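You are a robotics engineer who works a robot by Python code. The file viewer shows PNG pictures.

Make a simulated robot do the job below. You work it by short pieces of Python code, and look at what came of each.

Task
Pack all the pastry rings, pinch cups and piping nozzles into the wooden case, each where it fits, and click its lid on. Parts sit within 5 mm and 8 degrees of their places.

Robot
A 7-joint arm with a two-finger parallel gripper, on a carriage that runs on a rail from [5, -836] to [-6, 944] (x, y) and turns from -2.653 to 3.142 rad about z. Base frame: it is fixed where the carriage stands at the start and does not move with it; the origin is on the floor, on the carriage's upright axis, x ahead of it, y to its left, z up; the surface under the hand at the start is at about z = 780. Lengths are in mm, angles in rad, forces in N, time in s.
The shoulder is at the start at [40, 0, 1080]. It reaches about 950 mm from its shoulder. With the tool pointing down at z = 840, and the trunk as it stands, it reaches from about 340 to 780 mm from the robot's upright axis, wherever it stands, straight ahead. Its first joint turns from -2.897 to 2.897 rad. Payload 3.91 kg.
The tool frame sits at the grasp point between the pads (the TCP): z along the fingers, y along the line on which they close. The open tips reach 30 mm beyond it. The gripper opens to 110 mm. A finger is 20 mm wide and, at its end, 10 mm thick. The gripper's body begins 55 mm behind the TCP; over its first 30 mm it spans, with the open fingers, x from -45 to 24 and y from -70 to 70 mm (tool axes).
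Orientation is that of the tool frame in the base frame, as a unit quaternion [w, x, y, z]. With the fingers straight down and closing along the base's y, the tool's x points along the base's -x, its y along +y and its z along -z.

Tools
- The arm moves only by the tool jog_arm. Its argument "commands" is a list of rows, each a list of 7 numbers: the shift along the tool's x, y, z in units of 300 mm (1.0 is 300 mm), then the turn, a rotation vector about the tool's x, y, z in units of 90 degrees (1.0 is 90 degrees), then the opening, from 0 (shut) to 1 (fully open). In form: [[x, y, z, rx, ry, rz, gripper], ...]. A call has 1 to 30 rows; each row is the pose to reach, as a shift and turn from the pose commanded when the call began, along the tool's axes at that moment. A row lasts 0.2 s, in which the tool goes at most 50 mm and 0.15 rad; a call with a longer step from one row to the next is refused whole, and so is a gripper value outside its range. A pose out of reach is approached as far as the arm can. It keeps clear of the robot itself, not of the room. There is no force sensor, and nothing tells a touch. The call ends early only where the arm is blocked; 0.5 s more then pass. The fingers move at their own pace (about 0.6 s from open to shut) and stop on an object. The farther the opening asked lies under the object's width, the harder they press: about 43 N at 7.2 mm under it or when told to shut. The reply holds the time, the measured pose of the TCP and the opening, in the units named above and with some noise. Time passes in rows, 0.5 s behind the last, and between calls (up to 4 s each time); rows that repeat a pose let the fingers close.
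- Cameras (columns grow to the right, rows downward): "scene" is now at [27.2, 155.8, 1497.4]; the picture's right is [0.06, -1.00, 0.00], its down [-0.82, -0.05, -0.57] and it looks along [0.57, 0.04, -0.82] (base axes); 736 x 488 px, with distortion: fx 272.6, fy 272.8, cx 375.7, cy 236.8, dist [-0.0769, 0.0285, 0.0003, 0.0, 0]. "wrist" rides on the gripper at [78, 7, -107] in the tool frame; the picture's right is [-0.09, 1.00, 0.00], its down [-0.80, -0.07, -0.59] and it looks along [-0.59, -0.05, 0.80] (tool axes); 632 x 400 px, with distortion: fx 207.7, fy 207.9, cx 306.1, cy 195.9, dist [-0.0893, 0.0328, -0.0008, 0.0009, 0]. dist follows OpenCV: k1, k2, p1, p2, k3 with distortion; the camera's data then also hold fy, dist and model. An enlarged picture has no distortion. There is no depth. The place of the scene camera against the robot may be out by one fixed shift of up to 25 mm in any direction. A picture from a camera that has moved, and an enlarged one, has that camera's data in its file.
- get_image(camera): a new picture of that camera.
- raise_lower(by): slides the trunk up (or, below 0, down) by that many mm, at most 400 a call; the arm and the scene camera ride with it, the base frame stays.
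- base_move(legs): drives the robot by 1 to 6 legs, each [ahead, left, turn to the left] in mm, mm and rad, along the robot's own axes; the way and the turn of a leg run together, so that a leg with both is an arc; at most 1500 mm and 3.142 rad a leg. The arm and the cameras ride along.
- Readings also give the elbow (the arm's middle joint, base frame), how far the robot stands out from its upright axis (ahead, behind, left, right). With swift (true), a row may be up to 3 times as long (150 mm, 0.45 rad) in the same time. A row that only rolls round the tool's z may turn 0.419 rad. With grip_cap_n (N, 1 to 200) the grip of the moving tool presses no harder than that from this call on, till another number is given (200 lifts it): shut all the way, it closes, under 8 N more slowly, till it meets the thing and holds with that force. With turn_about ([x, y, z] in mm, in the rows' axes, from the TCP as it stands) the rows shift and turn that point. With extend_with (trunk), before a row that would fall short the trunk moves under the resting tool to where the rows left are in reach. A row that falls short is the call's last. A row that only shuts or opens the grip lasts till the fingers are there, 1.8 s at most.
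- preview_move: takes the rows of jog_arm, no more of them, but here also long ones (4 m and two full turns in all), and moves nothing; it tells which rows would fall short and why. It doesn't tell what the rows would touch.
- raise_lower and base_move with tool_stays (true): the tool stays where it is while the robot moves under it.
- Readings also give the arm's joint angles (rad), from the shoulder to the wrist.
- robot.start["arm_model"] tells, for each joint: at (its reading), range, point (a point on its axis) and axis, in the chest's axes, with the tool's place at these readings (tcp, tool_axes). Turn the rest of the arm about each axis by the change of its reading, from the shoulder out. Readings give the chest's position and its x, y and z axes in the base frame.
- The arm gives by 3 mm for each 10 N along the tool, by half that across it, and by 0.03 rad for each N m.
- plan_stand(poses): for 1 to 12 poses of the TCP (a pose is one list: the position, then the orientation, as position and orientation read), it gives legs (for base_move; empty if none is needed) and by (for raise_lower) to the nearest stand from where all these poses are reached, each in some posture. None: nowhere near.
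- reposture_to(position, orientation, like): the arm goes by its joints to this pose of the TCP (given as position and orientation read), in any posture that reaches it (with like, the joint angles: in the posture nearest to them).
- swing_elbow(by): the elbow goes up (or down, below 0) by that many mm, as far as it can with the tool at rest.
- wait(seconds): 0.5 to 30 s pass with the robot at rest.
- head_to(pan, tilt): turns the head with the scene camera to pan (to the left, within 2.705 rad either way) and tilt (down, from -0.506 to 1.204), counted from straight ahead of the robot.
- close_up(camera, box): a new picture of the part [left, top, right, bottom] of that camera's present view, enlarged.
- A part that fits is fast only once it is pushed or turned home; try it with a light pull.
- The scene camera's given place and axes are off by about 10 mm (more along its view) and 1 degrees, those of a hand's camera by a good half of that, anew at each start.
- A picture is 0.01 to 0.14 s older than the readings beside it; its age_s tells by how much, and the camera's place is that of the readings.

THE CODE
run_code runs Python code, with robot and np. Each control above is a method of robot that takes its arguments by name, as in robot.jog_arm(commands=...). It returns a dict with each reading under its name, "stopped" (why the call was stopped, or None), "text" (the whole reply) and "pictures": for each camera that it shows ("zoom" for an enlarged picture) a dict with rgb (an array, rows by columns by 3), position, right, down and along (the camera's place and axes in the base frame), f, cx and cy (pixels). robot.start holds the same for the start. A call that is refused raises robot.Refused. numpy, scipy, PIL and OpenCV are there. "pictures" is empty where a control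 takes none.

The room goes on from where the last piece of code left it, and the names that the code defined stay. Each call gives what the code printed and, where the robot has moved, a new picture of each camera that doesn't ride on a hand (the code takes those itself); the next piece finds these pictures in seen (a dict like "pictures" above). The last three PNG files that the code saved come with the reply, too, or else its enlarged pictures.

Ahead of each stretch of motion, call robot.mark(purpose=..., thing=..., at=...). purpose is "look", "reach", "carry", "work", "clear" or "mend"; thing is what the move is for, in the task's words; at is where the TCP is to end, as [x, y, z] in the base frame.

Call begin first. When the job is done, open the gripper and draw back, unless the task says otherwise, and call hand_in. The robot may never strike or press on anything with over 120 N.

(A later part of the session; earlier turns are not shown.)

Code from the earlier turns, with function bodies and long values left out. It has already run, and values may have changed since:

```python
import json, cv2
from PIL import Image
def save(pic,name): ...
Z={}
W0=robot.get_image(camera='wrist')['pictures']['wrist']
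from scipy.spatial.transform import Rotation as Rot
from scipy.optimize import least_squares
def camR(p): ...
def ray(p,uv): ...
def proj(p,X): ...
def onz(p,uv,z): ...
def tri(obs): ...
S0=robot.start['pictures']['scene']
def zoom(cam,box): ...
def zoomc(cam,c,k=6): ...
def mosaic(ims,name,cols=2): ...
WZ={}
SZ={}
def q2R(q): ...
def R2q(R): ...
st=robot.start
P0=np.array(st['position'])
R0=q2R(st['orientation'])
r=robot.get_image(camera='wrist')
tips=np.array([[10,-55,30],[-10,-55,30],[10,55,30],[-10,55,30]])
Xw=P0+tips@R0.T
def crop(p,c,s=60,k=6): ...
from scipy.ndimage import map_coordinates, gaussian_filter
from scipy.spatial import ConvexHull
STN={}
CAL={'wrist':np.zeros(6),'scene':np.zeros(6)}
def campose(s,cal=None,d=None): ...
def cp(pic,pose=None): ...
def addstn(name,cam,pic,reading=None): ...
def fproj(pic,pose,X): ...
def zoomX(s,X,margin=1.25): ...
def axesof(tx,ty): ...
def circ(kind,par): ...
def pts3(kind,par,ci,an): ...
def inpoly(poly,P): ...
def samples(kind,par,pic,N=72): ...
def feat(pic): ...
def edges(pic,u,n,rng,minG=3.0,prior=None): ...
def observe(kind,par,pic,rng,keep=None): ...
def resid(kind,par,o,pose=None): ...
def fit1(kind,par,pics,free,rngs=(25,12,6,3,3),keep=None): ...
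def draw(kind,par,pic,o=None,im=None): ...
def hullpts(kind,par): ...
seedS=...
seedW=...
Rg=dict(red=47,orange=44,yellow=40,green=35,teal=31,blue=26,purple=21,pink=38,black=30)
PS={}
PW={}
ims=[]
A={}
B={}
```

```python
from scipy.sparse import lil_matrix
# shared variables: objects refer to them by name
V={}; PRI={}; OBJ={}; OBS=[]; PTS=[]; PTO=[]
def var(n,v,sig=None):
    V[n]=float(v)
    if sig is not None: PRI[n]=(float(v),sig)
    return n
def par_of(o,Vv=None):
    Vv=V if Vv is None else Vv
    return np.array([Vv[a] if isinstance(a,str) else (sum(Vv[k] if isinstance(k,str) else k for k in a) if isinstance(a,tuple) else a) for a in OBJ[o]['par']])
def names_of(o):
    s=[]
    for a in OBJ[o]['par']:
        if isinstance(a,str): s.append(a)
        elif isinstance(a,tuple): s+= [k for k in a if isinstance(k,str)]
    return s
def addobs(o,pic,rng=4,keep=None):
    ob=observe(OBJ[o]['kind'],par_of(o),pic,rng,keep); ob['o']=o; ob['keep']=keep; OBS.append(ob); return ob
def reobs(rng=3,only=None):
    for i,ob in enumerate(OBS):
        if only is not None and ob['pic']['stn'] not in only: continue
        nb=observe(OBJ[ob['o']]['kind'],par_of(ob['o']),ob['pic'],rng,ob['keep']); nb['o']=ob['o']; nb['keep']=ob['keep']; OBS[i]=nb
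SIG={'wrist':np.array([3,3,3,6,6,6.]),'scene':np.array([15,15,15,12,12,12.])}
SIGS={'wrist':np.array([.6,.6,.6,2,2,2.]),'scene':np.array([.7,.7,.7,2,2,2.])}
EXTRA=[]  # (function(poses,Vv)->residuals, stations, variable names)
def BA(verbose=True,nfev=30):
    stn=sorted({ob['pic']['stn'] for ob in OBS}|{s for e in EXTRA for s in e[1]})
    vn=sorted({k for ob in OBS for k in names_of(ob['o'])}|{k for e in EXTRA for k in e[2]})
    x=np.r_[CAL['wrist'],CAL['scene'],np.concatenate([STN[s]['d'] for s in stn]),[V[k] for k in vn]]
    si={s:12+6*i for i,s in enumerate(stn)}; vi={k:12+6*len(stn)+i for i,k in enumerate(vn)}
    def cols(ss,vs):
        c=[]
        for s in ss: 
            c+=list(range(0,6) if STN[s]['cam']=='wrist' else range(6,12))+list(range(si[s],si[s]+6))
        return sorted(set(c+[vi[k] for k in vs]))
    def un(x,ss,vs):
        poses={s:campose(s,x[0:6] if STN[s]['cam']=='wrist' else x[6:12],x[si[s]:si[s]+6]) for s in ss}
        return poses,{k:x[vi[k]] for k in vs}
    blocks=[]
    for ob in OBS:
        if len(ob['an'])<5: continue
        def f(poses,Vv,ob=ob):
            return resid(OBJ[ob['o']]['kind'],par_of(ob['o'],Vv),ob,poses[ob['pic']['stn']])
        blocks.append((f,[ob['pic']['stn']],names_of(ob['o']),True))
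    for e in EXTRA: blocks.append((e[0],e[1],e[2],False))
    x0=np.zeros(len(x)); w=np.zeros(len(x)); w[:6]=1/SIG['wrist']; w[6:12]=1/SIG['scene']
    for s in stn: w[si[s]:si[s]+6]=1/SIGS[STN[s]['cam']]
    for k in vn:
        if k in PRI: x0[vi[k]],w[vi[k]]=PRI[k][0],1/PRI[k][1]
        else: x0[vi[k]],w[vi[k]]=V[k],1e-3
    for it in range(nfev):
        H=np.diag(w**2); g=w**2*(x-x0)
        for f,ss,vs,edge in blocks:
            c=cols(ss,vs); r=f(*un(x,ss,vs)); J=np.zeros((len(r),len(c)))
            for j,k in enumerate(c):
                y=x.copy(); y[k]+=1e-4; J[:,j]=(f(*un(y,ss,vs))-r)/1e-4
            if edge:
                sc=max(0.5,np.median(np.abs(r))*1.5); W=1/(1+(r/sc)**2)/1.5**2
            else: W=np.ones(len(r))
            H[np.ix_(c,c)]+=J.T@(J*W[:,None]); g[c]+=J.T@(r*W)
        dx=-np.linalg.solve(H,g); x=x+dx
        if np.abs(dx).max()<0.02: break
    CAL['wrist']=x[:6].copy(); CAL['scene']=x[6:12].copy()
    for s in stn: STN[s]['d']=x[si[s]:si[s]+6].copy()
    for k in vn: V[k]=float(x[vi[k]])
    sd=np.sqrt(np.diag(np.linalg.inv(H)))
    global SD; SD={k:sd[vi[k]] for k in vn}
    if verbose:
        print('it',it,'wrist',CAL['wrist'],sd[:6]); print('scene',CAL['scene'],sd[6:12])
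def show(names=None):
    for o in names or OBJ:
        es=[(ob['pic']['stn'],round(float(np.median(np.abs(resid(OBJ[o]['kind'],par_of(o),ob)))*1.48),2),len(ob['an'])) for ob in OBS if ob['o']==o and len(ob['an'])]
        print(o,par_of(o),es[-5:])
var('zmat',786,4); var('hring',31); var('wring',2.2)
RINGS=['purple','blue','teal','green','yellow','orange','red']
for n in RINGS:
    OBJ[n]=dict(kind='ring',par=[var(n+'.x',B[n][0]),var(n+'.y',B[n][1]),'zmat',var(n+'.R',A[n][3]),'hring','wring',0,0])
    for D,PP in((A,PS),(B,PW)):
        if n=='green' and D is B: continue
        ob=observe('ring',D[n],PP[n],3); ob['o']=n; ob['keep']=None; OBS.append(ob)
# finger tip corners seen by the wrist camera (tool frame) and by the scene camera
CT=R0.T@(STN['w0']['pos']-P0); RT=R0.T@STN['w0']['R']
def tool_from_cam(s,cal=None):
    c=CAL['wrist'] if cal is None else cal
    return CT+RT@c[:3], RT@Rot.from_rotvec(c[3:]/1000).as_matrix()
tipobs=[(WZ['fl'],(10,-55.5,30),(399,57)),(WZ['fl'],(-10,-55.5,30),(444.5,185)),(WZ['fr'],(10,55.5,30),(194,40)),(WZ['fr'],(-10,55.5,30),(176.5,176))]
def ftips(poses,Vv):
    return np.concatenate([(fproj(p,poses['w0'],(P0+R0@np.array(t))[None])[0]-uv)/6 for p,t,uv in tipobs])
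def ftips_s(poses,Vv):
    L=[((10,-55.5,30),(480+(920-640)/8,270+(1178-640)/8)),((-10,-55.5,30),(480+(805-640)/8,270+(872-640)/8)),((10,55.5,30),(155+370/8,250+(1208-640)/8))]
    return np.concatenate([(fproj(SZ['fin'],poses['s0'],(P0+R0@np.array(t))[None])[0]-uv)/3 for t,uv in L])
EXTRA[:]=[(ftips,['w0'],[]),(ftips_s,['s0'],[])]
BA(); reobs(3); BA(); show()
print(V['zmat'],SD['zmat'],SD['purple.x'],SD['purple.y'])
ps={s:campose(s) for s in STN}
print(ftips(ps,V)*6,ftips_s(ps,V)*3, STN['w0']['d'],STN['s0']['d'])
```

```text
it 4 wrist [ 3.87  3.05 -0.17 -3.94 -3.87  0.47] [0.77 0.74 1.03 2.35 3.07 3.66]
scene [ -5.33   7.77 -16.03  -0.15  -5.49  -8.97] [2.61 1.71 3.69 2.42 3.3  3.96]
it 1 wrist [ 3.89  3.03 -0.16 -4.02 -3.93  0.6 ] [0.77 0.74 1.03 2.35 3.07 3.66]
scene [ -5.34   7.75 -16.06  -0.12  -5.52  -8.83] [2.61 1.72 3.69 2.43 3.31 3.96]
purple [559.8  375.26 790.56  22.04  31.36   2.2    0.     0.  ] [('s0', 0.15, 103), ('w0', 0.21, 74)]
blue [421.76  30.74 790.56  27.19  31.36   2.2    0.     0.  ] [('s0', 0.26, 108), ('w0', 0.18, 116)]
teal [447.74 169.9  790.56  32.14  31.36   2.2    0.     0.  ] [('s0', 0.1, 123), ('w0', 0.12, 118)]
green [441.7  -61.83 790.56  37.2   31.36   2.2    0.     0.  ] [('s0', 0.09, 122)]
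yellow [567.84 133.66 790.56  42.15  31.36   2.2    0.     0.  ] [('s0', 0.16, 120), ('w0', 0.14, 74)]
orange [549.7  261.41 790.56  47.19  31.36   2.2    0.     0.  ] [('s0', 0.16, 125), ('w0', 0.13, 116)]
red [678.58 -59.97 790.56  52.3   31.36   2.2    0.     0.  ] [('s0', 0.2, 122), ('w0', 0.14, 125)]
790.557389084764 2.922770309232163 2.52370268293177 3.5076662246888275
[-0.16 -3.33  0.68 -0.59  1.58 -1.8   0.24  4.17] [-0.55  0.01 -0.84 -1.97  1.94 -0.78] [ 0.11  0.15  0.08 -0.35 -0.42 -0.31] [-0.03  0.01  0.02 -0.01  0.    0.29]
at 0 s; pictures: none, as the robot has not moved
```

```python
def quick(n,kind,par,free,stns=('s0',),rngs=(25,20,12,6,3,3),keep=None,pics=None):
    pics=pics or [zoomX(s,hullpts(kind,par)) for s in stns]
    par,O,e=fit1(kind,par,pics,free,rngs,keep)
    print(n,par,round(e,2),[round(o['frac'],2) for o in O])
    return par,pics
def tile(kind,par,pic,size=300,extra=None):
    im=draw(kind,par,pic); u=fproj(pic,campose(pic['stn']),hullpts(kind,par)); c=(u.min(0)+u.max(0))/2; s=(u.max(0)-u.min(0)).max()/2+20
    k=size/(2*s); M=np.array([[k,0,size/2-k*c[0]],[0,k,size/2-k*c[1]]])
    im=cv2.warpAffine(pic['rgb'],M,(size,size),flags=cv2.INTER_CUBIC)
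    for q in samples(kind,par,pic,48): cv2.circle(im,(int(round((k*q[2]+M[0,2])*8)),int(round((k*q[3]+M[1,2])*8))),8,(255,0,0) if kind=='noz' else (0,255,255),-1,cv2.LINE_AA,3)
    return im
zm=V['zmat']; E={}; EP={}; ims=[]
s0=cp(S0)
for n,uv,R,h,z,free,tx in [('pink',(474,229),38.5,38,zm,[0,1,3,4],0),('black',(354,186),33,37,zm,[0,1,3,4],0),('gold',(439,179),27,36,zm-7,[0,1,3,4],0),('grey',(387,177.5),21,34,zm-3,[0,1,3,4,6],0.3)]:
    c=onz(s0,uv,z+h/2)[0]
    E[n],EP[n]=quick(n,'cup',[c[0]-tx*h/2,c[1],z,R,h,2.5,tx,0],free,rngs=(12,8,6,3,3)); ims.append(tile('cup',E[n],EP[n][0]))
zd=cp(Z['d']); zb=cp(Z['b'])
for n,pic,base,big in [('L1',zd,(125,280),1),('L2',zd,(247,402),1),('S1',zd,(226,263),0),('S2',zd,(637,408),0),('S3',zd,(482,65),0),('S4',zb,(673,330),0)]:
    c=onz(pic,base,zm+2)[0]
    par=[c[0],c[1],zm]+([17.5,48,6,0,0,10] if big else [11,35,3.5,0,0,8])
    E[n],EP[n]=quick(n,'noz',par,[0,1,3,4,5],rngs=(8,6,4,3,3)); ims.append(tile('noz',E[n],EP[n][0]))
zf=cp(Z['f'])
for n,uv,R in [('W1',(288,174),55),('W2',(512,177),41)]:
    c=onz(zf,uv,zm+24)[0]
    E[n],EP[n]=quick(n,'well',[c[0],c[1],zm+24,R,10,0,0,0],[0,1,3,4],rngs=(12,8,6,3,3)); ims.append(tile('well',E[n],EP[n][0]))
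mosaic(ims,'m1.png',4)
```

```text
pink [ 546.43 -114.87  790.56   37.63   41.35    2.5     0.      0.  ] 0.25 [np.float64(0.85)]
black [712.15 289.38 790.56  32.89  37.46   2.5    0.     0.  ] 0.33 [np.float64(0.91)]
gold [780.82 -21.39 783.56  28.11  26.6    2.5    0.     0.  ] 0.66 [np.float64(0.68)]
grey [759.64 174.82 787.56  19.76  34.88   2.5    0.41   0.  ] 0.17 [np.float64(0.81)]
L1 [344.16 257.52 790.56  15.1   44.2    4.51   0.     0.    10.  ] 0.06 [np.float64(0.88)]
L2 [289.22 195.68 790.56  15.01  44.44   4.34   0.     0.    10.  ] 0.07 [np.float64(0.86)]
S1 [357.69 211.49 790.56   9.78  31.75   2.41   0.     0.     8.  ] 0.1 [np.float64(0.84)]
S2 [298.99  19.52 790.56   9.7   31.7    2.48   0.     0.     8.  ] 0.13 [np.float64(0.89)]
S3 [479.83  89.6  790.56   9.85  31.81   2.29   0.     0.     8.  ] 0.09 [np.float64(0.95)]
S4 [555.    11.58 790.56   9.78  32.46   2.17   0.     0.     8.  ] 0.16 [np.float64(0.93)]
W1 [434.86 625.02 814.56  54.62  11.58   0.     0.     0.  ] 0.16 [np.float64(0.93)]
W2 [441.03 508.76 814.56  40.65   0.84   0.     0.     0.  ] 0.09 [np.float64(0.96)]
at 0 s; pictures: m1.png
```

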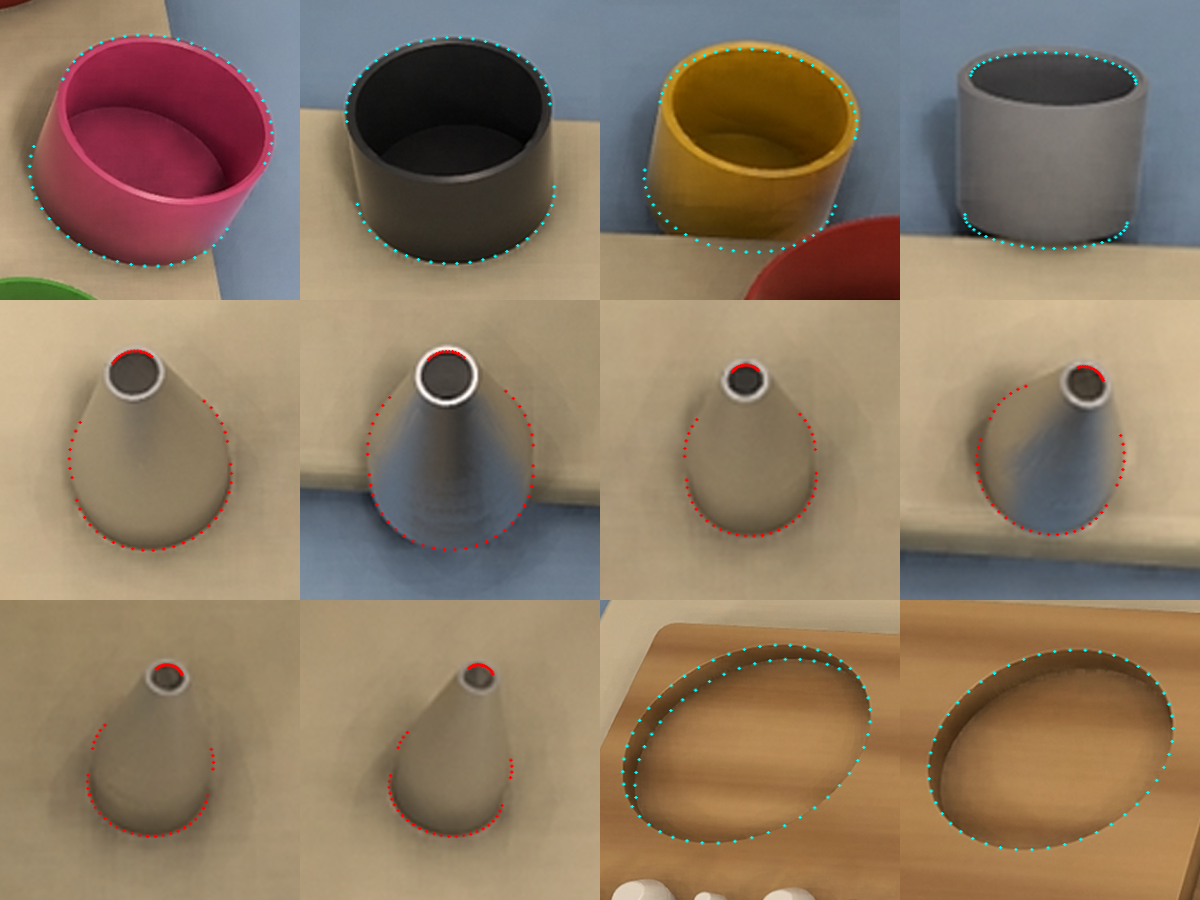

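```python
QD=[0,0,1,0]
RD=q2R(QD)
def Rdown(yaw=0,pitch=0,roll=0):
    """fingers down; yaw about base z (deg); pitch about base y and roll about base x after that"""
    return Rot.from_euler('x',roll,degrees=True).as_matrix()@Rot.from_euler('y',pitch,degrees=True).as_matrix()@Rot.from_euler('z',yaw,degrees=True).as_matrix()@RD
def ps_(L): 
    r=robot.plan_stand(poses=[list(map(float,p))+list(map(float,R2q(R))) for p,R in L]); return r['text']
rings=[((*par_of(n)[:2],837),RD) for n in RINGS]
wells=[((435,625,850),RD),((435,625,950),RD),((441,509,860),RD)]
print(ps_(rings+wells))
cups=[((546,-115,845),RD),((712,289,845),RD),((778,-21,835),RD),((765,175,835),RD),((778,-21,900),RD)]
print(ps_(cups+wells))
noz=[((*E[n][:2],823),Rdown(90)) for n in ['L1','L2','S1','S2','S3','S4']]
pegs=[((350,670,847),Rdown(90)),((350,475,847),Rdown(90))]
print(ps_(noz+pegs))
print(ps_([((700,515,900),RD),((410,570,920),RD),((700,515,960),RD)]))
AM=st['arm_model']
def fk(q,full=False):
    R=np.eye(3); t=np.zeros(3); pts=[]
    for i in range(7):
        a=np.array(AM['axis'][i]); a=a/np.linalg.norm(a); p=np.array(AM['point'][i])
        pts.append(R@p+t)
        Ri=Rot.from_rotvec(a*(q[i]-AM['at'][i])).as_matrix()
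        t=R@(p-Ri@p)+t; R=R@Ri
    out=(R@np.array(AM['tcp'])+t, R@np.array(AM['tool_axes']).T)
    return out+(np.array(pts),) if full else out
print(fk(st['joint angles']))
```

```text
legs: [[-0.9, 155.9, 0.0]]
by: 0.0
legs: None
by: None
legs: [[-1.4, 229.5, 0.0]]
by: -200.0
legs: [[-2.7, 450.0, 0.0]]
by: 0.0
(array([424.62, -93.58,  41.97]), array([[-1., -0., -0.],
       [-0.,  1., -0.],
       [ 0., -0., -1.]]))
at 0 s; pictures: scene
```

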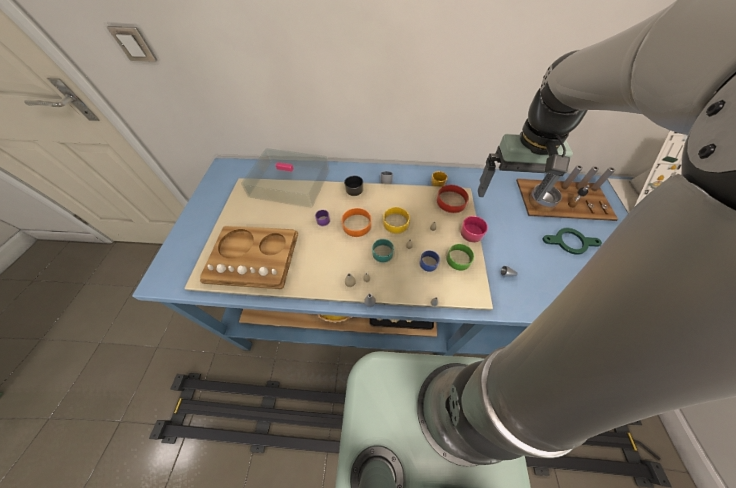

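```python
LOG=[]
def brief(r):
    print('t',r['time_s'],'pos',r['position'],'q',r['orientation'],'grip',r['grip_width'],'stopped',r['stopped']); print(' joints',r['joint angles'],'chest',r['chest position'],'base',r['robot x, y, heading'])
robot.mark(purpose='reach',thing='purple pastry ring',at=[560,375,837])
r=robot.base_move(legs=[[-0.9,156,0]]); LOG.append(r); print(r['text']); print(r['pictures'].keys())
def station(name,cam,r):
    p=robot.get_image(camera=cam)['pictures'][cam]; addstn(name,cam,p,r); return p
W1=station('w1','wrist',r); S1=station('s1','scene',r)
P=np.array(r['position']);R=q2R(r['orientation'])
print('cam in tool',R.T@(W1['position']-P),Rot.from_matrix(RT.T@R.T@camR(W1)).as_rotvec()*1000)
print(S1['position'],S1['along'])
Image.fromarray(W1['rgb']).resize((1264,800),Image.LANCZOS).save('w.png')
```

```text
time_s: 1.6
position: [424.3, 63.1, 1121.8]
orientation: [0.0, 0.0, 1.0, 0.001]
grip_width: 110.0
joint angles: [-0.016, 0.056, -0.264, 1.991, 0.016, 1.098, -0.255]
elbow: [99.7, 147.6, 1460.9]
trunk travel left (down, up): [-525.0, 65.0]
robot x, y, heading: [-3.1, 159.1, -0.002]
stands out: [475.0, 209.0, 999.0, 1203.0]
chest position: [-1.0, 157.1, 1079.5]
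chest axes: [[1.0, 0.0, 0.0], [0.0, 1.0, -0.0001], [0.0, 0.0001, 1.0]]
head pan, tilt: [0.063, 0.963]
dict_keys([])
cam in tool [  77.      7.51 -106.09] [-1.62  0.47 -0.84]
[  26.3  312.3 1497.4] [ 0.57  0.04 -0.82]
at 2 s; pictures: scene, w.png
```

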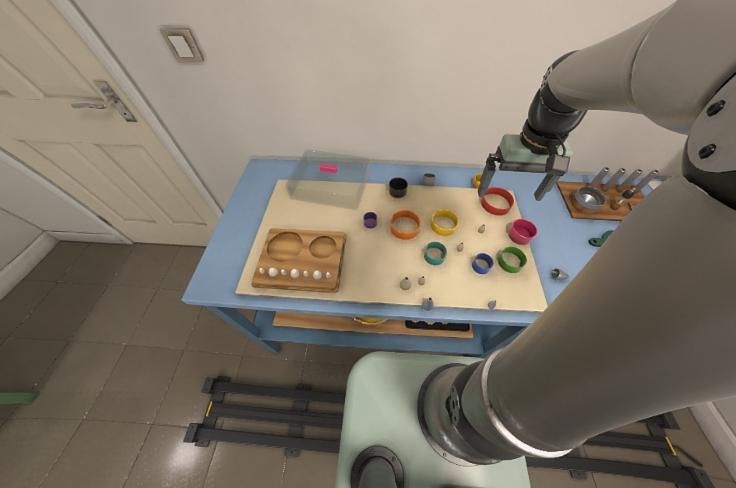

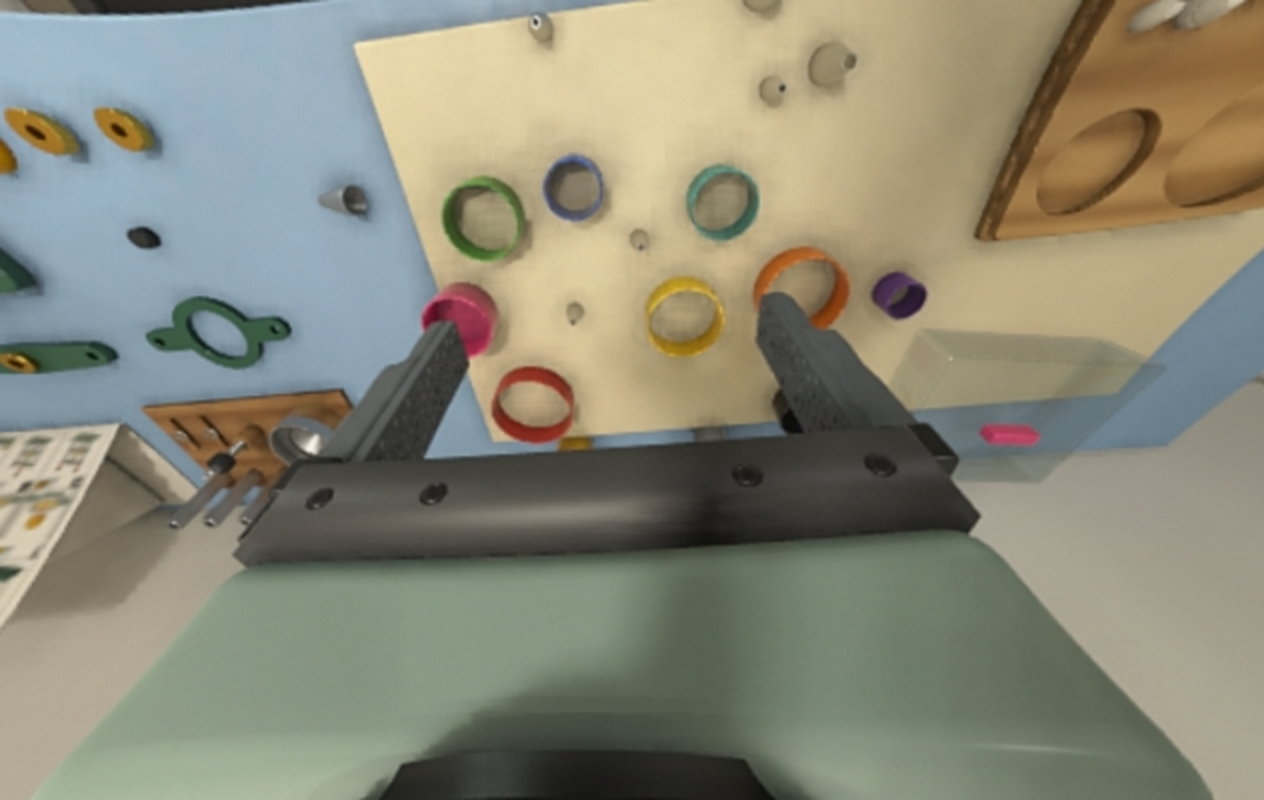

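```python
print(W1['position']-W0['position'], S1['position']-S0['position'], Rot.from_matrix(camR(W1)@camR(W0).T).as_rotvec()*1000, Rot.from_matrix(camR(S1)@camR(S0).T).as_rotvec()*1000)
SIGS={'wrist':np.array([.15,.15,.15,.3,.3,.3]),'scene':np.array([.15,.15,.15,.3,.3,.3])}
def visible(s,o,marg=4):
    S=STN[s]; W,H=(736,488) if S['cam']=='scene' else (632,400)
    X=hullpts(OBJ[o]['kind'],par_of(o)); p=cp(S['full']); c=(X-p['position'])@camR(p)
    if (c[:,2]<20).any() or (np.abs(c[:,0]/c[:,2])>1.9).any() or (np.abs(c[:,1]/c[:,2])>1.3).any(): return False
    uv=proj(p,X); ok=(uv[:,0]>marg)&(uv[:,0]<W-marg)&(uv[:,1]>marg)&(uv[:,1]<H-marg)
    if S['cam']=='wrist': ok&=(uv[:,1]<232-(uv[:,0]-140)*0.055)|(uv[:,0]<110)|(uv[:,0]>500)
    return ok.mean()>0.7
def look(s,names,rngs=(10,6,3),verbose=True,add=True,maxe=0.6,minfrac=0.55):
    """measure known things from station s; each is first shifted in x,y to its edges"""
    out={}
    for o in names:
        if not visible(s,o): continue
        k=OBJ[o]['kind']; p0=par_of(o); pic=zoomX(s,hullpts(k,p0))
        try: par,O,e=fit1(k,p0,[pic],[0,1],rngs)
        except Exception as ex: print(o,'failed',ex); continue
        good=e<maxe*max(1,pic['f']/np.linalg.norm(p0[:3]-pic['position'])/2.5) and O[0]['frac']>minfrac
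        if verbose: print(s,o,'shift',(par-p0)[:2],'e',round(e,2),'frac',round(O[0]['frac'],2),'' if good else 'REJECTED')
        if good and add:
            ob=O[0]; ob['o']=o; ob['keep']=None; OBS.append(ob)
        out[o]=(par,pic)
    return out
var('zcase',814.6); var('dwell',11.6)
OBJ['W1']=dict(kind='well',par=[var('W1.x',E['W1'][0]),var('W1.y',E['W1'][1]),'zcase',var('W1.R',54.6),'dwell',0,0,0])
OBJ['W2']=dict(kind='well',par=[var('W2.x',E['W2'][0]),var('W2.y',E['W2'][1]),'zcase',var('W2.R',40.6),var('dwell2',11.6),0,0,0])
for n in['pink','black']:
    OBJ[n]=dict(kind='cup',par=[var(n+'.x',E[n][0]),var(n+'.y',E[n][1]),'zmat',var(n+'.R',E[n][3]),var(n+'.h',E[n][4]),3,0,0])
for n in['W1','W2','pink','black']: addobs(n,EP[n][0],3)
o1=look('s1',RINGS+['W1','W2','pink','black'],maxe=1.0)
o2=look('w1',RINGS+['W1','W2'],maxe=1.5)
BA(); reobs(3); BA(); show(); print(V['zmat'],SD['zmat'],V['zcase'],SD['zcase'])
```

```text
[ -1.5 157.3   0.9] [ -0.9 156.5   0. ] [-0.27 -1.6   0.95] [-0.12 -0.    0.01]
s1 purple shift [ 0.4 -1.2] e 0.13 frac 0.95 
s1 blue shift [ 0.56 -1.4 ] e 0.18 frac 0.92 
s1 teal shift [ 0.5  -1.27] e 0.11 frac 0.98 
s1 green shift [ 0.46 -1.38] e 0.1 frac 0.93 
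s1 yellow shift [ 0.64 -1.33] e 0.12 frac 0.92 
s1 orange shift [ 0.38 -1.21] e 0.14 frac 0.92 
s1 red shift [ 0.43 -1.35] e 0.18 frac 0.94 
s1 W1 shift [ 0.59 -0.51] e 0.18 frac 0.95 
s1 W2 shift [ 0.56 -0.59] e 0.13 frac 0.95 
s1 pink shift [-0.6   1.22] e 0.94 frac 0.66 
s1 black shift [ 0.67 -1.75] e 0.26 frac 0.82 
w1 purple shift [0.55 1.15] e 0.38 frac 0.95 
w1 blue shift [ 0.09 -0.13] e 0.46 frac 0.81 
w1 teal shift [0.08 0.3 ] e 0.53 frac 0.8 
w1 green shift [ 0.15 -0.37] e 0.56 frac 0.74 
w1 yellow shift [0.6  0.35] e 0.9 frac 0.76 
w1 orange shift [0.2  0.61] e 0.32 frac 0.59 
w1 red shift [ 0.9  -0.04] e 0.52 frac 0.92 
w1 W2 shift [ 1.01 -0.37] e 0.19 frac 0.9 
it 4 wrist [ 3.85  3.01  0.26 -3.95 -4.42  2.89] [0.39 0.4  0.81 0.95 0.87 1.18]
scene [ -5.48   7.39 -15.37   0.43  -5.47  -7.15] [0.84 0.77 1.08 0.86 0.87 1.17]
it 4 wrist [ 3.85  3.    0.28 -4.   -4.26  2.89] [0.39 0.4  0.81 0.95 0.87 1.18]
scene [ -5.37   7.51 -15.59   0.57  -5.78  -7.17] [0.85 0.77 1.08 0.85 0.88 1.18]
purple [560.23 374.73 791.94  22.02  31.33   2.15   0.     0.  ] [('s0', 0.23, 102), ('w0', 0.16, 72), ('s1', 0.29, 104), ('w1', 0.32, 93)]
blue [421.7   30.89 791.94  27.09  31.33   2.15   0.     0.  ] [('s0', 0.22, 115), ('w0', 0.37, 108), ('s1', 0.19, 112), ('w1', 0.24, 102)]
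teal [447.91 169.71 791.94  32.08  31.33   2.15   0.     0.  ] [('s0', 0.16, 119), ('w0', 0.19, 118), ('s1', 0.11, 122), ('w1', 0.32, 114)]
green [441.36 -61.43 791.94  37.1   31.33   2.15   0.     0.  ] [('s0', 0.11, 117), ('s1', 0.16, 112), ('w1', 0.2, 110)]
yellow [567.83 133.37 791.94  42.12  31.33   2.15   0.     0.  ] [('s0', 0.21, 115), ('w0', 0.54, 77), ('s1', 0.15, 120), ('w1', 0.26, 117)]
orange [549.83 260.92 791.94  47.1   31.33   2.15   0.     0.  ] [('s0', 0.25, 115), ('w0', 0.12, 122), ('s1', 0.16, 123), ('w1', 0.2, 92)]
red [677.67 -59.88 791.94  52.13  31.33   2.15   0.     0.  ] [('s0', 0.24, 121), ('w0', 0.39, 112), ('s1', 0.21, 113), ('w1', 0.14, 122)]
W1 [437.56 625.97 813.44  54.78  11.59   0.     0.     0.  ] [('s0', 0.13, 92), ('s1', 0.17, 94)]
W2 [443.45 509.33 813.44  40.73  11.61   0.     0.     0.  ] [('s0', 0.16, 97), ('s1', 0.16, 97), ('w1', 0.21, 92)]
pink [ 546.53 -114.29  791.94   38.23   37.12    3.      0.      0.  ] [('s0', 1.06, 54), ('s1', 0.57, 57)]
black [712.18 288.39 791.94  32.74  37.64   3.     0.     0.  ] [('s0', 0.43, 66), ('s1', 0.17, 66)]
791.9366365086712 0.9050802815131833 813.4393260252423 0.9201000807477594
at 2 s; pictures: 077_zoom.png, 078_zoom.png, 079_zoom.png
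```

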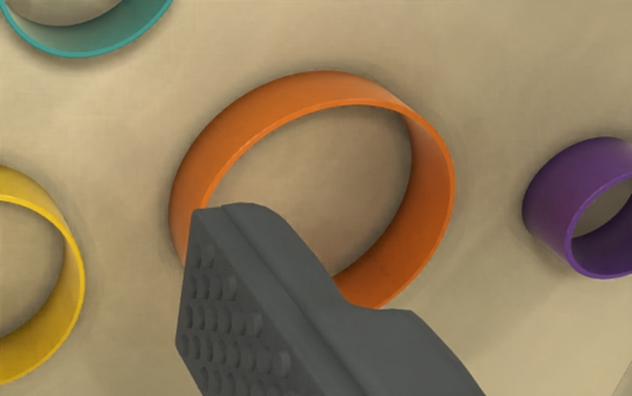

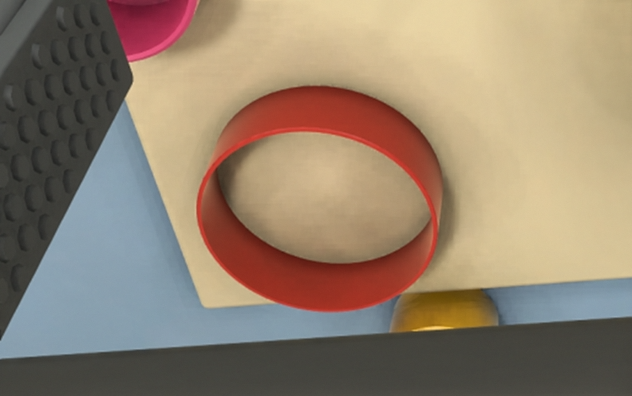

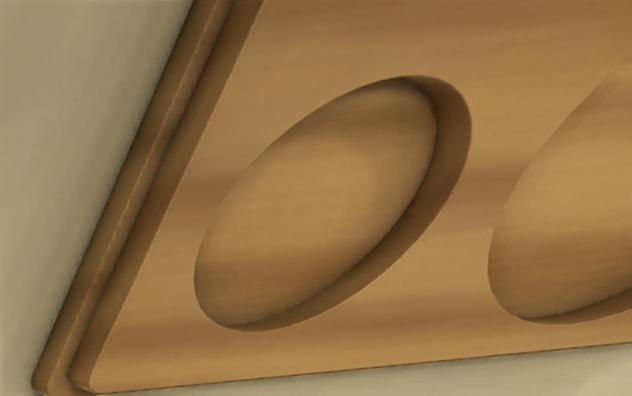

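```python
from scipy.spatial.transform import Slerp
from scipy.ndimage import uniform_filter1d
SIGS={'wrist':np.array([.6,.6,.6,1.3,1.3,1.3]),'scene':np.array([.15,.15,.15,.2,.2,.2])}
ct,rt=tool_from_cam('w0'); CTN=[f'ct{i}' for i in range(6)]
for i in range(3): var(CTN[i],ct[i]); var(CTN[3+i],0)
RT0=rt.copy()
def camtool(Vv=None):
    Vv=V if Vv is None else Vv
    return np.array([Vv[k] for k in CTN[:3]]), Rot.from_rotvec(np.array([Vv[k] for k in CTN[3:]])/1000).as_matrix()@RT0
def toolpose(s,pose=None,Vv=None):
    p,R=campose(s) if pose is None else pose; c,Rc=camtool(Vv); Rt=R@Rc.T
    return p-Rt@c,Rt
def ftips(poses,Vv):
    return np.concatenate([(fproj(p,camtool(Vv),np.array(t,float)[None])[0]-uv)/3 for p,t,uv in tipobs])
def ftips_s(poses,Vv):
    P,R=toolpose('w0',poses['w0'],Vv)
    L=[((10,-55.5,30),(480+(920-640)/8,270+(1178-640)/8)),((-10,-55.5,30),(480+(805-640)/8,270+(872-640)/8)),((10,55.5,30),(155+370/8,250+(1208-640)/8))]
    return np.concatenate([(fproj(SZ['fin'],poses['s0'],(P+R@np.array(t))[None])[0]-uv)/3 for t,uv in L])
def addreading(s):
    rd=STN[s]['reading']; Pr=np.array(rd['position']); Rr=q2R(rd['orientation'])
    def f(poses,Vv):
        P,R=toolpose(s,poses[s],Vv); return np.r_[(P-Pr)/0.8,Rot.from_matrix(R@Rr.T).as_rotvec()/0.002]
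    EXTRA.append((f,[s],CTN))
def same01(poses,Vv):
    return np.r_[(poses['w1'][0]-poses['w0'][0]-(poses['s1'][0]-poses['s0'][0]))/0.15,Rot.from_matrix(poses['w1'][1]@poses['w0'][1].T).as_rotvec()/0.0003]
EXTRA[:]=[(ftips,[],CTN),(ftips_s,['s0','w0'],CTN),(same01,['w0','w1','s0','s1'],[])]
addreading('w0'); addreading('w1')
OBS[:]=[ob for ob in OBS if ob['o']!='pink']
BA(); print([round(V[k],2) for k in CTN],[round(SD[k],2) for k in CTN]); print(V['zmat'],V['zcase']); print(toolpose('w1')[0],toolpose('w0')[0]); show(['purple','red','W1'])
# ---- motion
CMD=dict(p=np.array([424.6,-93.0,1122.0])+[-0.9,156.5,0],R=RD.copy(),g=110.)
def rows_for(poses):
    out=[]
    for p,R,g in poses:
        out.append([*map(float,CMD['R'].T@(p-CMD['p'])/300),*map(float,Rot.from_matrix(CMD['R'].T@R).as_rotvec()/(np.pi/2)),float(min(1,max(0,g/110)))])
    return out
def plan(way,blend=45,v=46,w=0.135,acc=16,v0=14,v1=6,g=None,rot=(0.1,0.9),Rend=None,gspan=(0.2,0.8)):
    """way: points after the present one; corners are rounded by blend (mm, one value or one per corner). Gives rows as poses."""
    P=[CMD['p']]+[np.array(a,float) for a in way]; pts=[P[0]]
    bl=list(blend) if hasattr(blend,'__len__') else [blend]*(len(P)-2)
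    for i in range(1,len(P)-1):
        a,b=P[i-1]-P[i],P[i+1]-P[i]; la,lb=np.linalg.norm(a),np.linalg.norm(b)
        da=min(bl[i-1],la*(1 if i==1 else .5)); db=min(bl[i-1]*1.5,lb*.5) if lb>la else min(bl[i-1],lb*(1 if i==len(P)-2 else .5))
        if la>lb: da=min(bl[i-1]*1.5,la*.5)
        A_,B_=P[i]+a/la*da,P[i]+b/lb*db
        pts+=[(1-t)**2*A_+2*t*(1-t)*P[i]+t*t*B_ for t in np.linspace(0,1,21)]
    pts.append(P[-1]); pts=np.array(pts); s=np.r_[0,np.cumsum(np.linalg.norm(np.diff(pts,axis=0),axis=1))]; L=s[-1]
    S=np.linspace(0,L,1001); X=np.stack([np.interp(S,s,pts[:,k]) for k in range(3)],1)
    Rend=CMD['R'] if Rend is None else Rend
    sm=lambda u:np.clip(u,0,1)**2*(3-2*np.clip(u,0,1))
    if callable(Rend): Rf=Rend
    else:
        rv=Rot.from_matrix(Rend@CMD['R'].T).as_rotvec(); R_0=CMD['R'].copy(); Rf=lambda u:Rot.from_rotvec(rv*u).as_matrix()@R_0
    U=np.clip((S/L-rot[0])/(rot[1]-rot[0]),0,1); U=0.5*U+0.5*sm(U)
    ug=np.linspace(0,1,41); ang=np.r_[0,np.cumsum([np.linalg.norm(Rot.from_matrix(Rf(b)@Rf(a).T).as_rotvec()) for a,b in zip(ug[:-1],ug[1:])])]
    dth=np.gradient(np.interp(U,ug,ang),S)
    vv=np.minimum(v,w/np.maximum(dth,1e-9)); vv[0]=min(vv[0],v0); vv[-1]=min(vv[-1],v1); ds=L/1000
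    T=np.gradient(X,S,axis=0); kap=np.linalg.norm(np.gradient(uniform_filter1d(T,max(3,int(8/ds)),axis=0),S,axis=0),axis=1)
    vv=np.minimum(vv,np.sqrt(1.6*acc/np.maximum(kap,1e-6)))
    for i in range(1,1001): vv[i]=min(vv[i],np.sqrt(vv[i-1]**2+2*acc*ds))
    for i in range(999,-1,-1): vv[i]=min(vv[i],np.sqrt(vv[i+1]**2+2*acc*0.6*ds))
    t=np.r_[0,np.cumsum(ds/(0.5*(vv[1:]+vv[:-1])))]; n=max(1,int(np.ceil(t[-1])))
    g=CMD['g'] if g is None else g; out=[]
    for tk in np.arange(1,n+1)/n*t[-1]:
        sk=np.interp(tk,t,S); p=np.array([np.interp(sk,S,X[:,k]) for k in range(3)])
        gk=CMD['g']+(g-CMD['g'])*np.clip((sk/L-gspan[0])/(gspan[1]-gspan[0]),0,1)
        out.append((p,Rf(float(np.interp(sk,S,U))),gk))
    return out
def preview(poses):
    t=robot.preview_move(commands=rows_for(poses[-30:]))['text']; print(len(poses),'rows:',t); return t
def run(poses,**kw):
    for i in range(0,len(poses),30):
        part=poses[i:i+30]; r=robot.jog_arm(commands=rows_for(part),**kw); LOG.append(r)
        CMD.update(p=np.array(part[-1][0]),R=part[-1][1].copy(),g=part[-1][2])
        P=np.array(r['position']); dR=Rot.from_matrix(q2R(r['orientation'])@CMD['R'].T).as_rotvec()*1000
        print(f"t {r['time_s']} rows {len(part)} cmd {CMD['p']} err {P-CMD['p']} rot {dR} grip {r['grip_width']} stopped {r['stopped']} q {r['joint angles']} chest z {r['chest position'][2]}")
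        if r['stopped'] or np.linalg.norm(P-CMD['p'])>8: print(r['text']); raise RuntimeError('did not arrive')
    return r
pp=par_of('purple')
path=plan([[pp[0],pp[1],960],[pp[0],pp[1],900]],blend=60,g=64)
for p,R,g in path: print(p,round(g))
preview(path)
```

```text
it 2 wrist [ 2.99  2.96  0.84 -3.82 -5.42  2.61] [0.73 0.73 0.82 1.27 1.28 1.49]
scene [ -3.71   7.63 -13.08   0.86  -4.96  -6.99] [0.98 0.89 1.06 0.81 0.94 1.22]
[73.11, 9.24, -106.62, 1.14, -0.68, 0.28] [np.float64(0.36), np.float64(0.34), np.float64(0.46), np.float64(1.48), np.float64(1.68), np.float64(1.82)]
792.715202552595 813.8623378694598
[ 423.92   63.73 1121.92] [ 424.79  -92.73 1121.92]
purple [559.82 371.83 792.72  21.93  31.21   2.15   0.     0.  ] [('s0', 0.18, 102), ('w0', 0.22, 72), ('s1', 0.18, 104), ('w1', 0.33, 93)]
red [676.86 -61.19 792.72  51.98  31.21   2.15   0.     0.  ] [('s0', 0.17, 121), ('w0', 0.17, 112), ('s1', 0.18, 113), ('w1', 0.26, 122)]
W1 [437.85 622.3  813.86  54.58  11.55   0.     0.     0.  ] [('s0', 0.13, 92), ('s1', 0.16, 94)]
[ 431.37   80.87 1112.87] 110
[ 444.5   110.62 1097.24] 110
[ 460.71  147.33 1077.96] 107
[ 476.93  184.07 1058.65] 99
[ 493.15  220.8  1039.35] 90
[ 509.37  257.54 1020.05] 82
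[ 525.59  294.28 1000.75] 74
[541.03 329.26 978.81] 66
[552.03 354.19 953.46] 64
[557.72 367.07 929.02] 64
[559.56 371.23 910.29] 64
[559.82 371.83 900.  ] 64
12 rows: every row is in reach
at 2 s; pictures: scene
```

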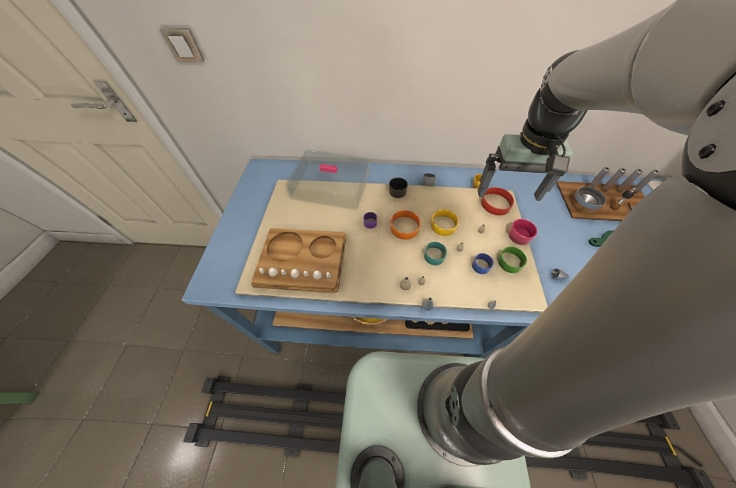

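```python
K={}
for n,cam,s,c,k in [('ly_s1','scene','s1',(559,274),6),('ly_w1','wrist','w1',(172,100),6),('lid_s1','scene','s1',(328,178),6),('lid_w1','wrist','w1',(512,200),4),('case_s1','scene','s1',(300,260),6),('grey_s1','scene','s1',(440,185),6),('peg_w1','wrist','w1',(580,30),6)]:
    K[n]=zoomc(cam,c,k); K[n]['stn']=s
print('lid bottom corners',onz(cp(Z['g']),[(535,441),(157,377)],792.7))
robot.mark(purpose='reach',thing='purple pastry ring',at=[560,372,839])
r=run(path)
W2=station('w2','wrist',r); addreading('w2')
Image.fromarray(W2['rgb']).resize((1264,800),Image.LANCZOS).save('w.png')
o=look('w2',RINGS+['W1','W2','black'],rngs=(16,10,6,3),maxe=1.0)
BA(); reobs(3); BA(); show(); print(V['zmat'],V['zcase'],[round(V[k],2) for k in CTN],toolpose('w2')[0]-CMD['p'])
mosaic([K['lid_s1'],K['lid_w1'],K['case_s1'],K['peg_w1']],'m1.png')
```

```text
lid bottom corners [[614.9  423.54 792.7 ]
 [649.19 662.57 792.7 ]]
t 4.5 rows 12 cmd [559.82 371.83 900.  ] err [-1.12  0.17 -0.8 ] rot [-2. -4.  2.] grip 63.8 stopped None q [-0.424, 0.738, -0.045, 1.627, 0.04, 0.773, 0.361] chest z 1079.5
w2 purple shift [-0.87 -1.87] e 0.77 frac 0.77 
w2 yellow shift [-0.66 -2.42] e 0.52 frac 0.8 
w2 orange shift [-0.8  -2.02] e 0.54 frac 0.87 
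it 3 wrist [ 2.96  2.77  1.03 -3.11 -5.39  2.04] [0.61 0.61 0.73 1.1  1.01 1.17]
scene [ -2.78   7.9  -12.     0.6   -4.98  -7.54] [0.82 0.78 0.86 0.77 0.78 0.95]
it 2 wrist [ 2.95  2.79  1.02 -2.93 -5.35  2.04] [0.61 0.61 0.73 1.1  1.01 1.17]
scene [ -2.82   7.87 -12.04   0.53  -4.95  -7.55] [0.82 0.78 0.86 0.76 0.78 0.95]
purple [558.56 370.56 793.33  21.89  31.18   2.12   0.     0.  ] [('s0', 0.17, 102), ('w0', 0.27, 76), ('s1', 0.16, 105), ('w1', 0.32, 91), ('w2', 0.18, 115)]
blue [421.06  29.03 793.33  26.94  31.18   2.12   0.     0.  ] [('s0', 0.23, 113), ('w0', 0.19, 113), ('s1', 0.19, 112), ('w1', 0.18, 108)]
teal [447.08 167.05 793.33  31.88  31.18   2.12   0.     0.  ] [('s0', 0.12, 125), ('w0', 0.18, 120), ('s1', 0.12, 120), ('w1', 0.27, 122)]
green [440.65 -62.8  793.33  36.89  31.18   2.12   0.     0.  ] [('s0', 0.12, 120), ('s1', 0.17, 115), ('w1', 0.18, 111)]
yellow [566.27 130.89 793.33  41.83  31.18   2.12   0.     0.  ] [('s0', 0.19, 122), ('w0', 0.35, 76), ('s1', 0.11, 121), ('w1', 0.4, 121), ('w2', 0.3, 98)]
orange [548.33 257.65 793.33  46.79  31.18   2.12   0.     0.  ] [('s0', 0.24, 120), ('w0', 0.17, 113), ('s1', 0.15, 120), ('w1', 0.25, 87), ('w2', 0.19, 117)]
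red [675.61 -61.28 793.33  51.83  31.18   2.12   0.     0.  ] [('s0', 0.19, 116), ('w0', 0.15, 126), ('s1', 0.17, 118), ('w1', 0.3, 119)]
W1 [436.79 620.36 814.44  54.42  11.51   0.     0.     0.  ] [('s0', 0.15, 93), ('s1', 0.16, 91)]
W2 [442.7  504.53 814.44  40.46  11.56   0.     0.     0.  ] [('s0', 0.13, 97), ('s1', 0.15, 95), ('w1', 0.15, 90)]
pink [ 546.53 -114.29  793.33   38.23   37.12    3.      0.      0.  ] []
black [709.63 284.91 793.33  32.54  37.39   3.     0.     0.  ] [('s0', 0.33, 66), ('s1', 0.18, 65)]
793.3327144271624 814.4413608763358 [72.95, 9.11, -106.73, 0.53, 0.55, -0.15] [-0.65  0.64 -0.28]
at 4 s; pictures: scene, w.png, m1.png
```

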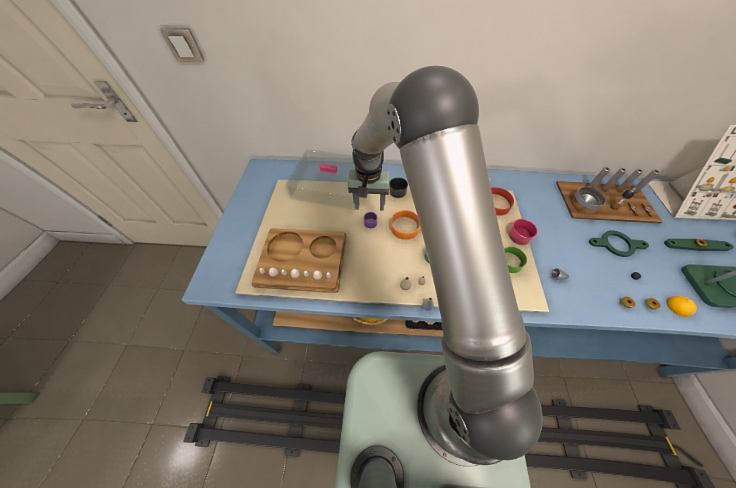

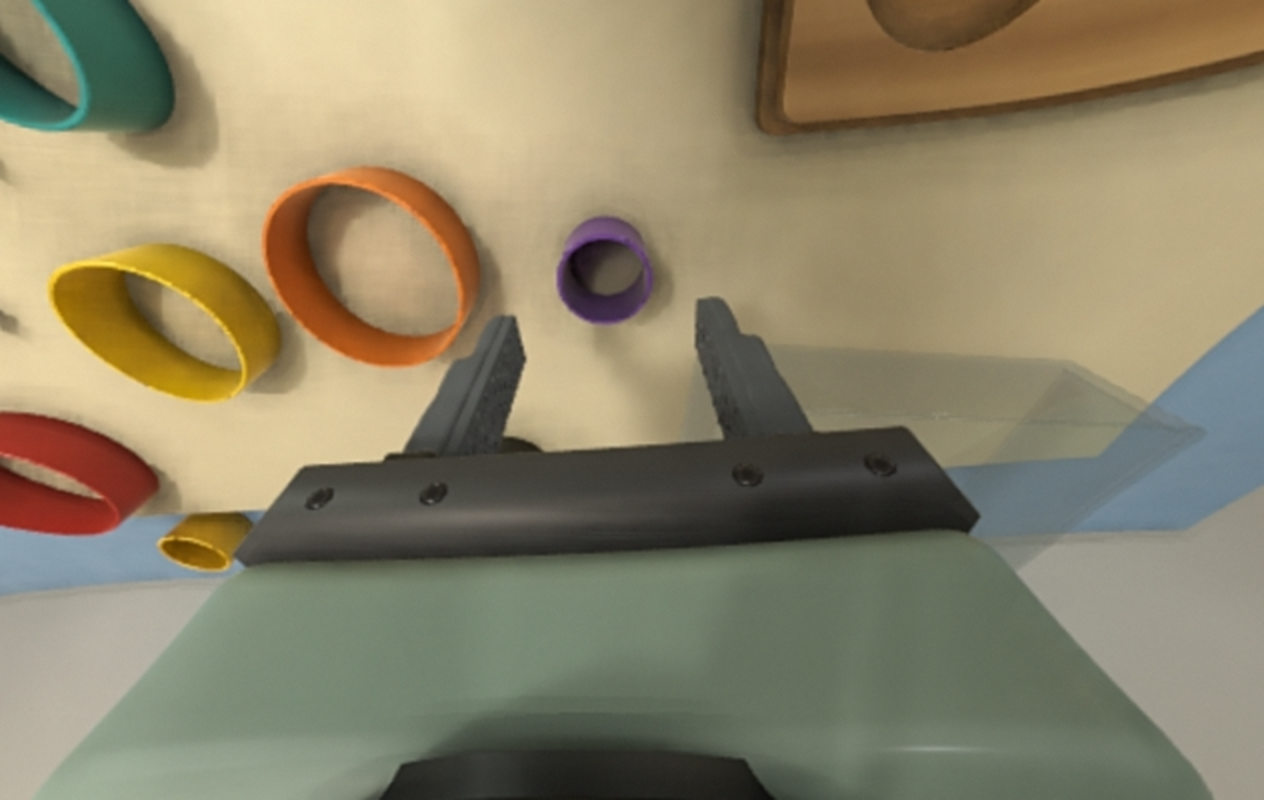

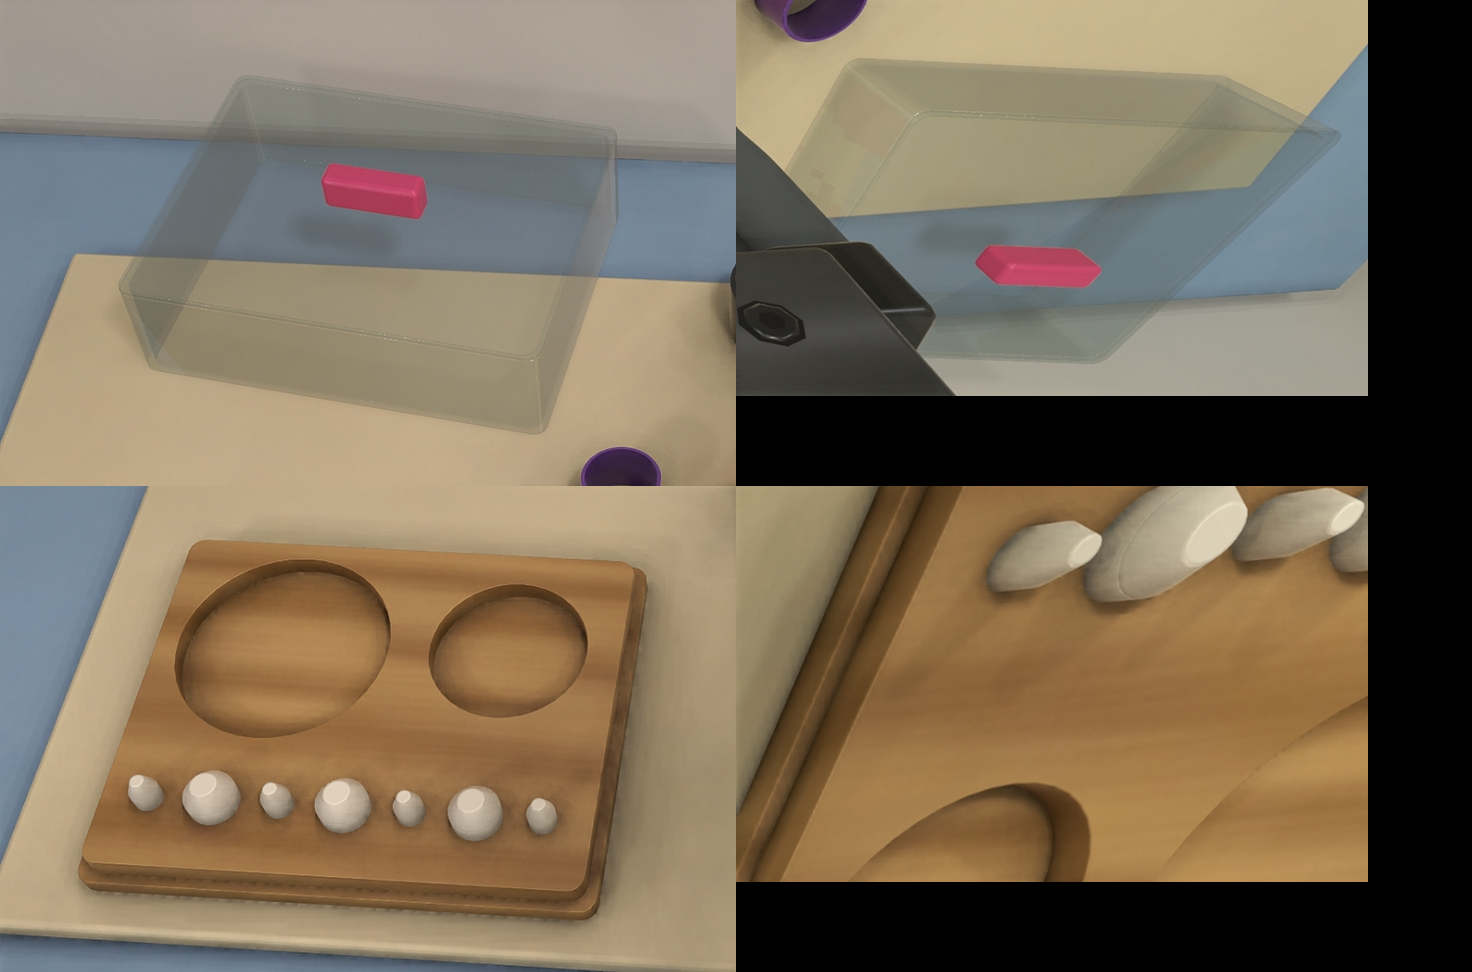

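```python
K['lid_w2']=zoomc('wrist',(470,220),2.2); K['lid_w2']['stn']='w2'
K['gold_w2']=zoomc('wrist',(100,268),6); K['gold_w2']['stn']='w2'
K['case_w2']=zoomc('wrist',(420,40),5); K['case_w2']['stn']='w2'
NW=[2]
def wst(r):
    NW[0]+=1; s=f'w{NW[0]}'; station(s,'wrist',r); addreading(s); STN[s]['cmd']=(CMD['p'].copy(),CMD['R'].copy()); return s
def grip(path,g): 
    p,R,_=path[-1] if path else (CMD['p'],CMD['R'],0); return path+[(p,R,g)]
STN['tool']=dict(cam='wrist',pos=None,R=None,d=np.zeros(6))
_campose=campose
FL=np.diag([-1.,1,-1])   # "hand" axes: the tool's, turned so that z is up with the fingers down
def campose(s,cal=None,d=None):
    if s=='tool':
        c,Rc=camtool(); return FL@c,FL@Rc
    return _campose(s,cal,d)
def inhand(kind,par,free=(0,1,2),rngs=(20,12,6,3,3),keep=None,full=None):
    """fit a held part in hand axes (x ahead, y left, z up from the TCP)"""
    STN['tool']['full']=dict(full or robot.get_image(camera='wrist')['pictures']['wrist'],stn='tool')
    pic=zoomX('tool',hullpts(kind,np.array(par,float)))
    par,O,e=fit1(kind,par,[pic],list(free),rngs,keep); print('in hand',par,'e',round(e,2),'frac',round(O[0]['frac'],2))
    return par,pic
off=toolpose('w2')[0]-CMD['p']; pp=par_of('purple'); ZG=V['zmat']+V['hring']-14+30
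robot.mark(purpose='reach',thing='purple pastry ring',at=[pp[0],pp[1],ZG])
T=np.array([pp[0],pp[1],ZG])-off
r=run(grip(plan([T+[0,0,35],T],blend=15,g=56,gspan=(0,0.5)),0),grip_cap_n=20)
s=wst(r)
H,pic=inhand('ring',[0,0,-16-V['hring'],pp[3],V['hring'],V['wring'],0,0])
Image.fromarray(draw('ring',H,pic)).save('m1.png')
```

```text
t 6.7 rows 5 cmd [559.22 369.92 840.79] err [ 0.18  1.38 -0.99] rot [-2. -4.  2.] grip 43.7 stopped None q [-0.417, 0.843, -0.038, 1.634, 0.045, 0.665, 0.356] chest z 1078.5
in hand [  0.33  -0.13 -46.95  21.89  31.18   2.12   0.     0.  ] e 0.33 frac 0.85
at 7 s; pictures: scene, m1.png
```

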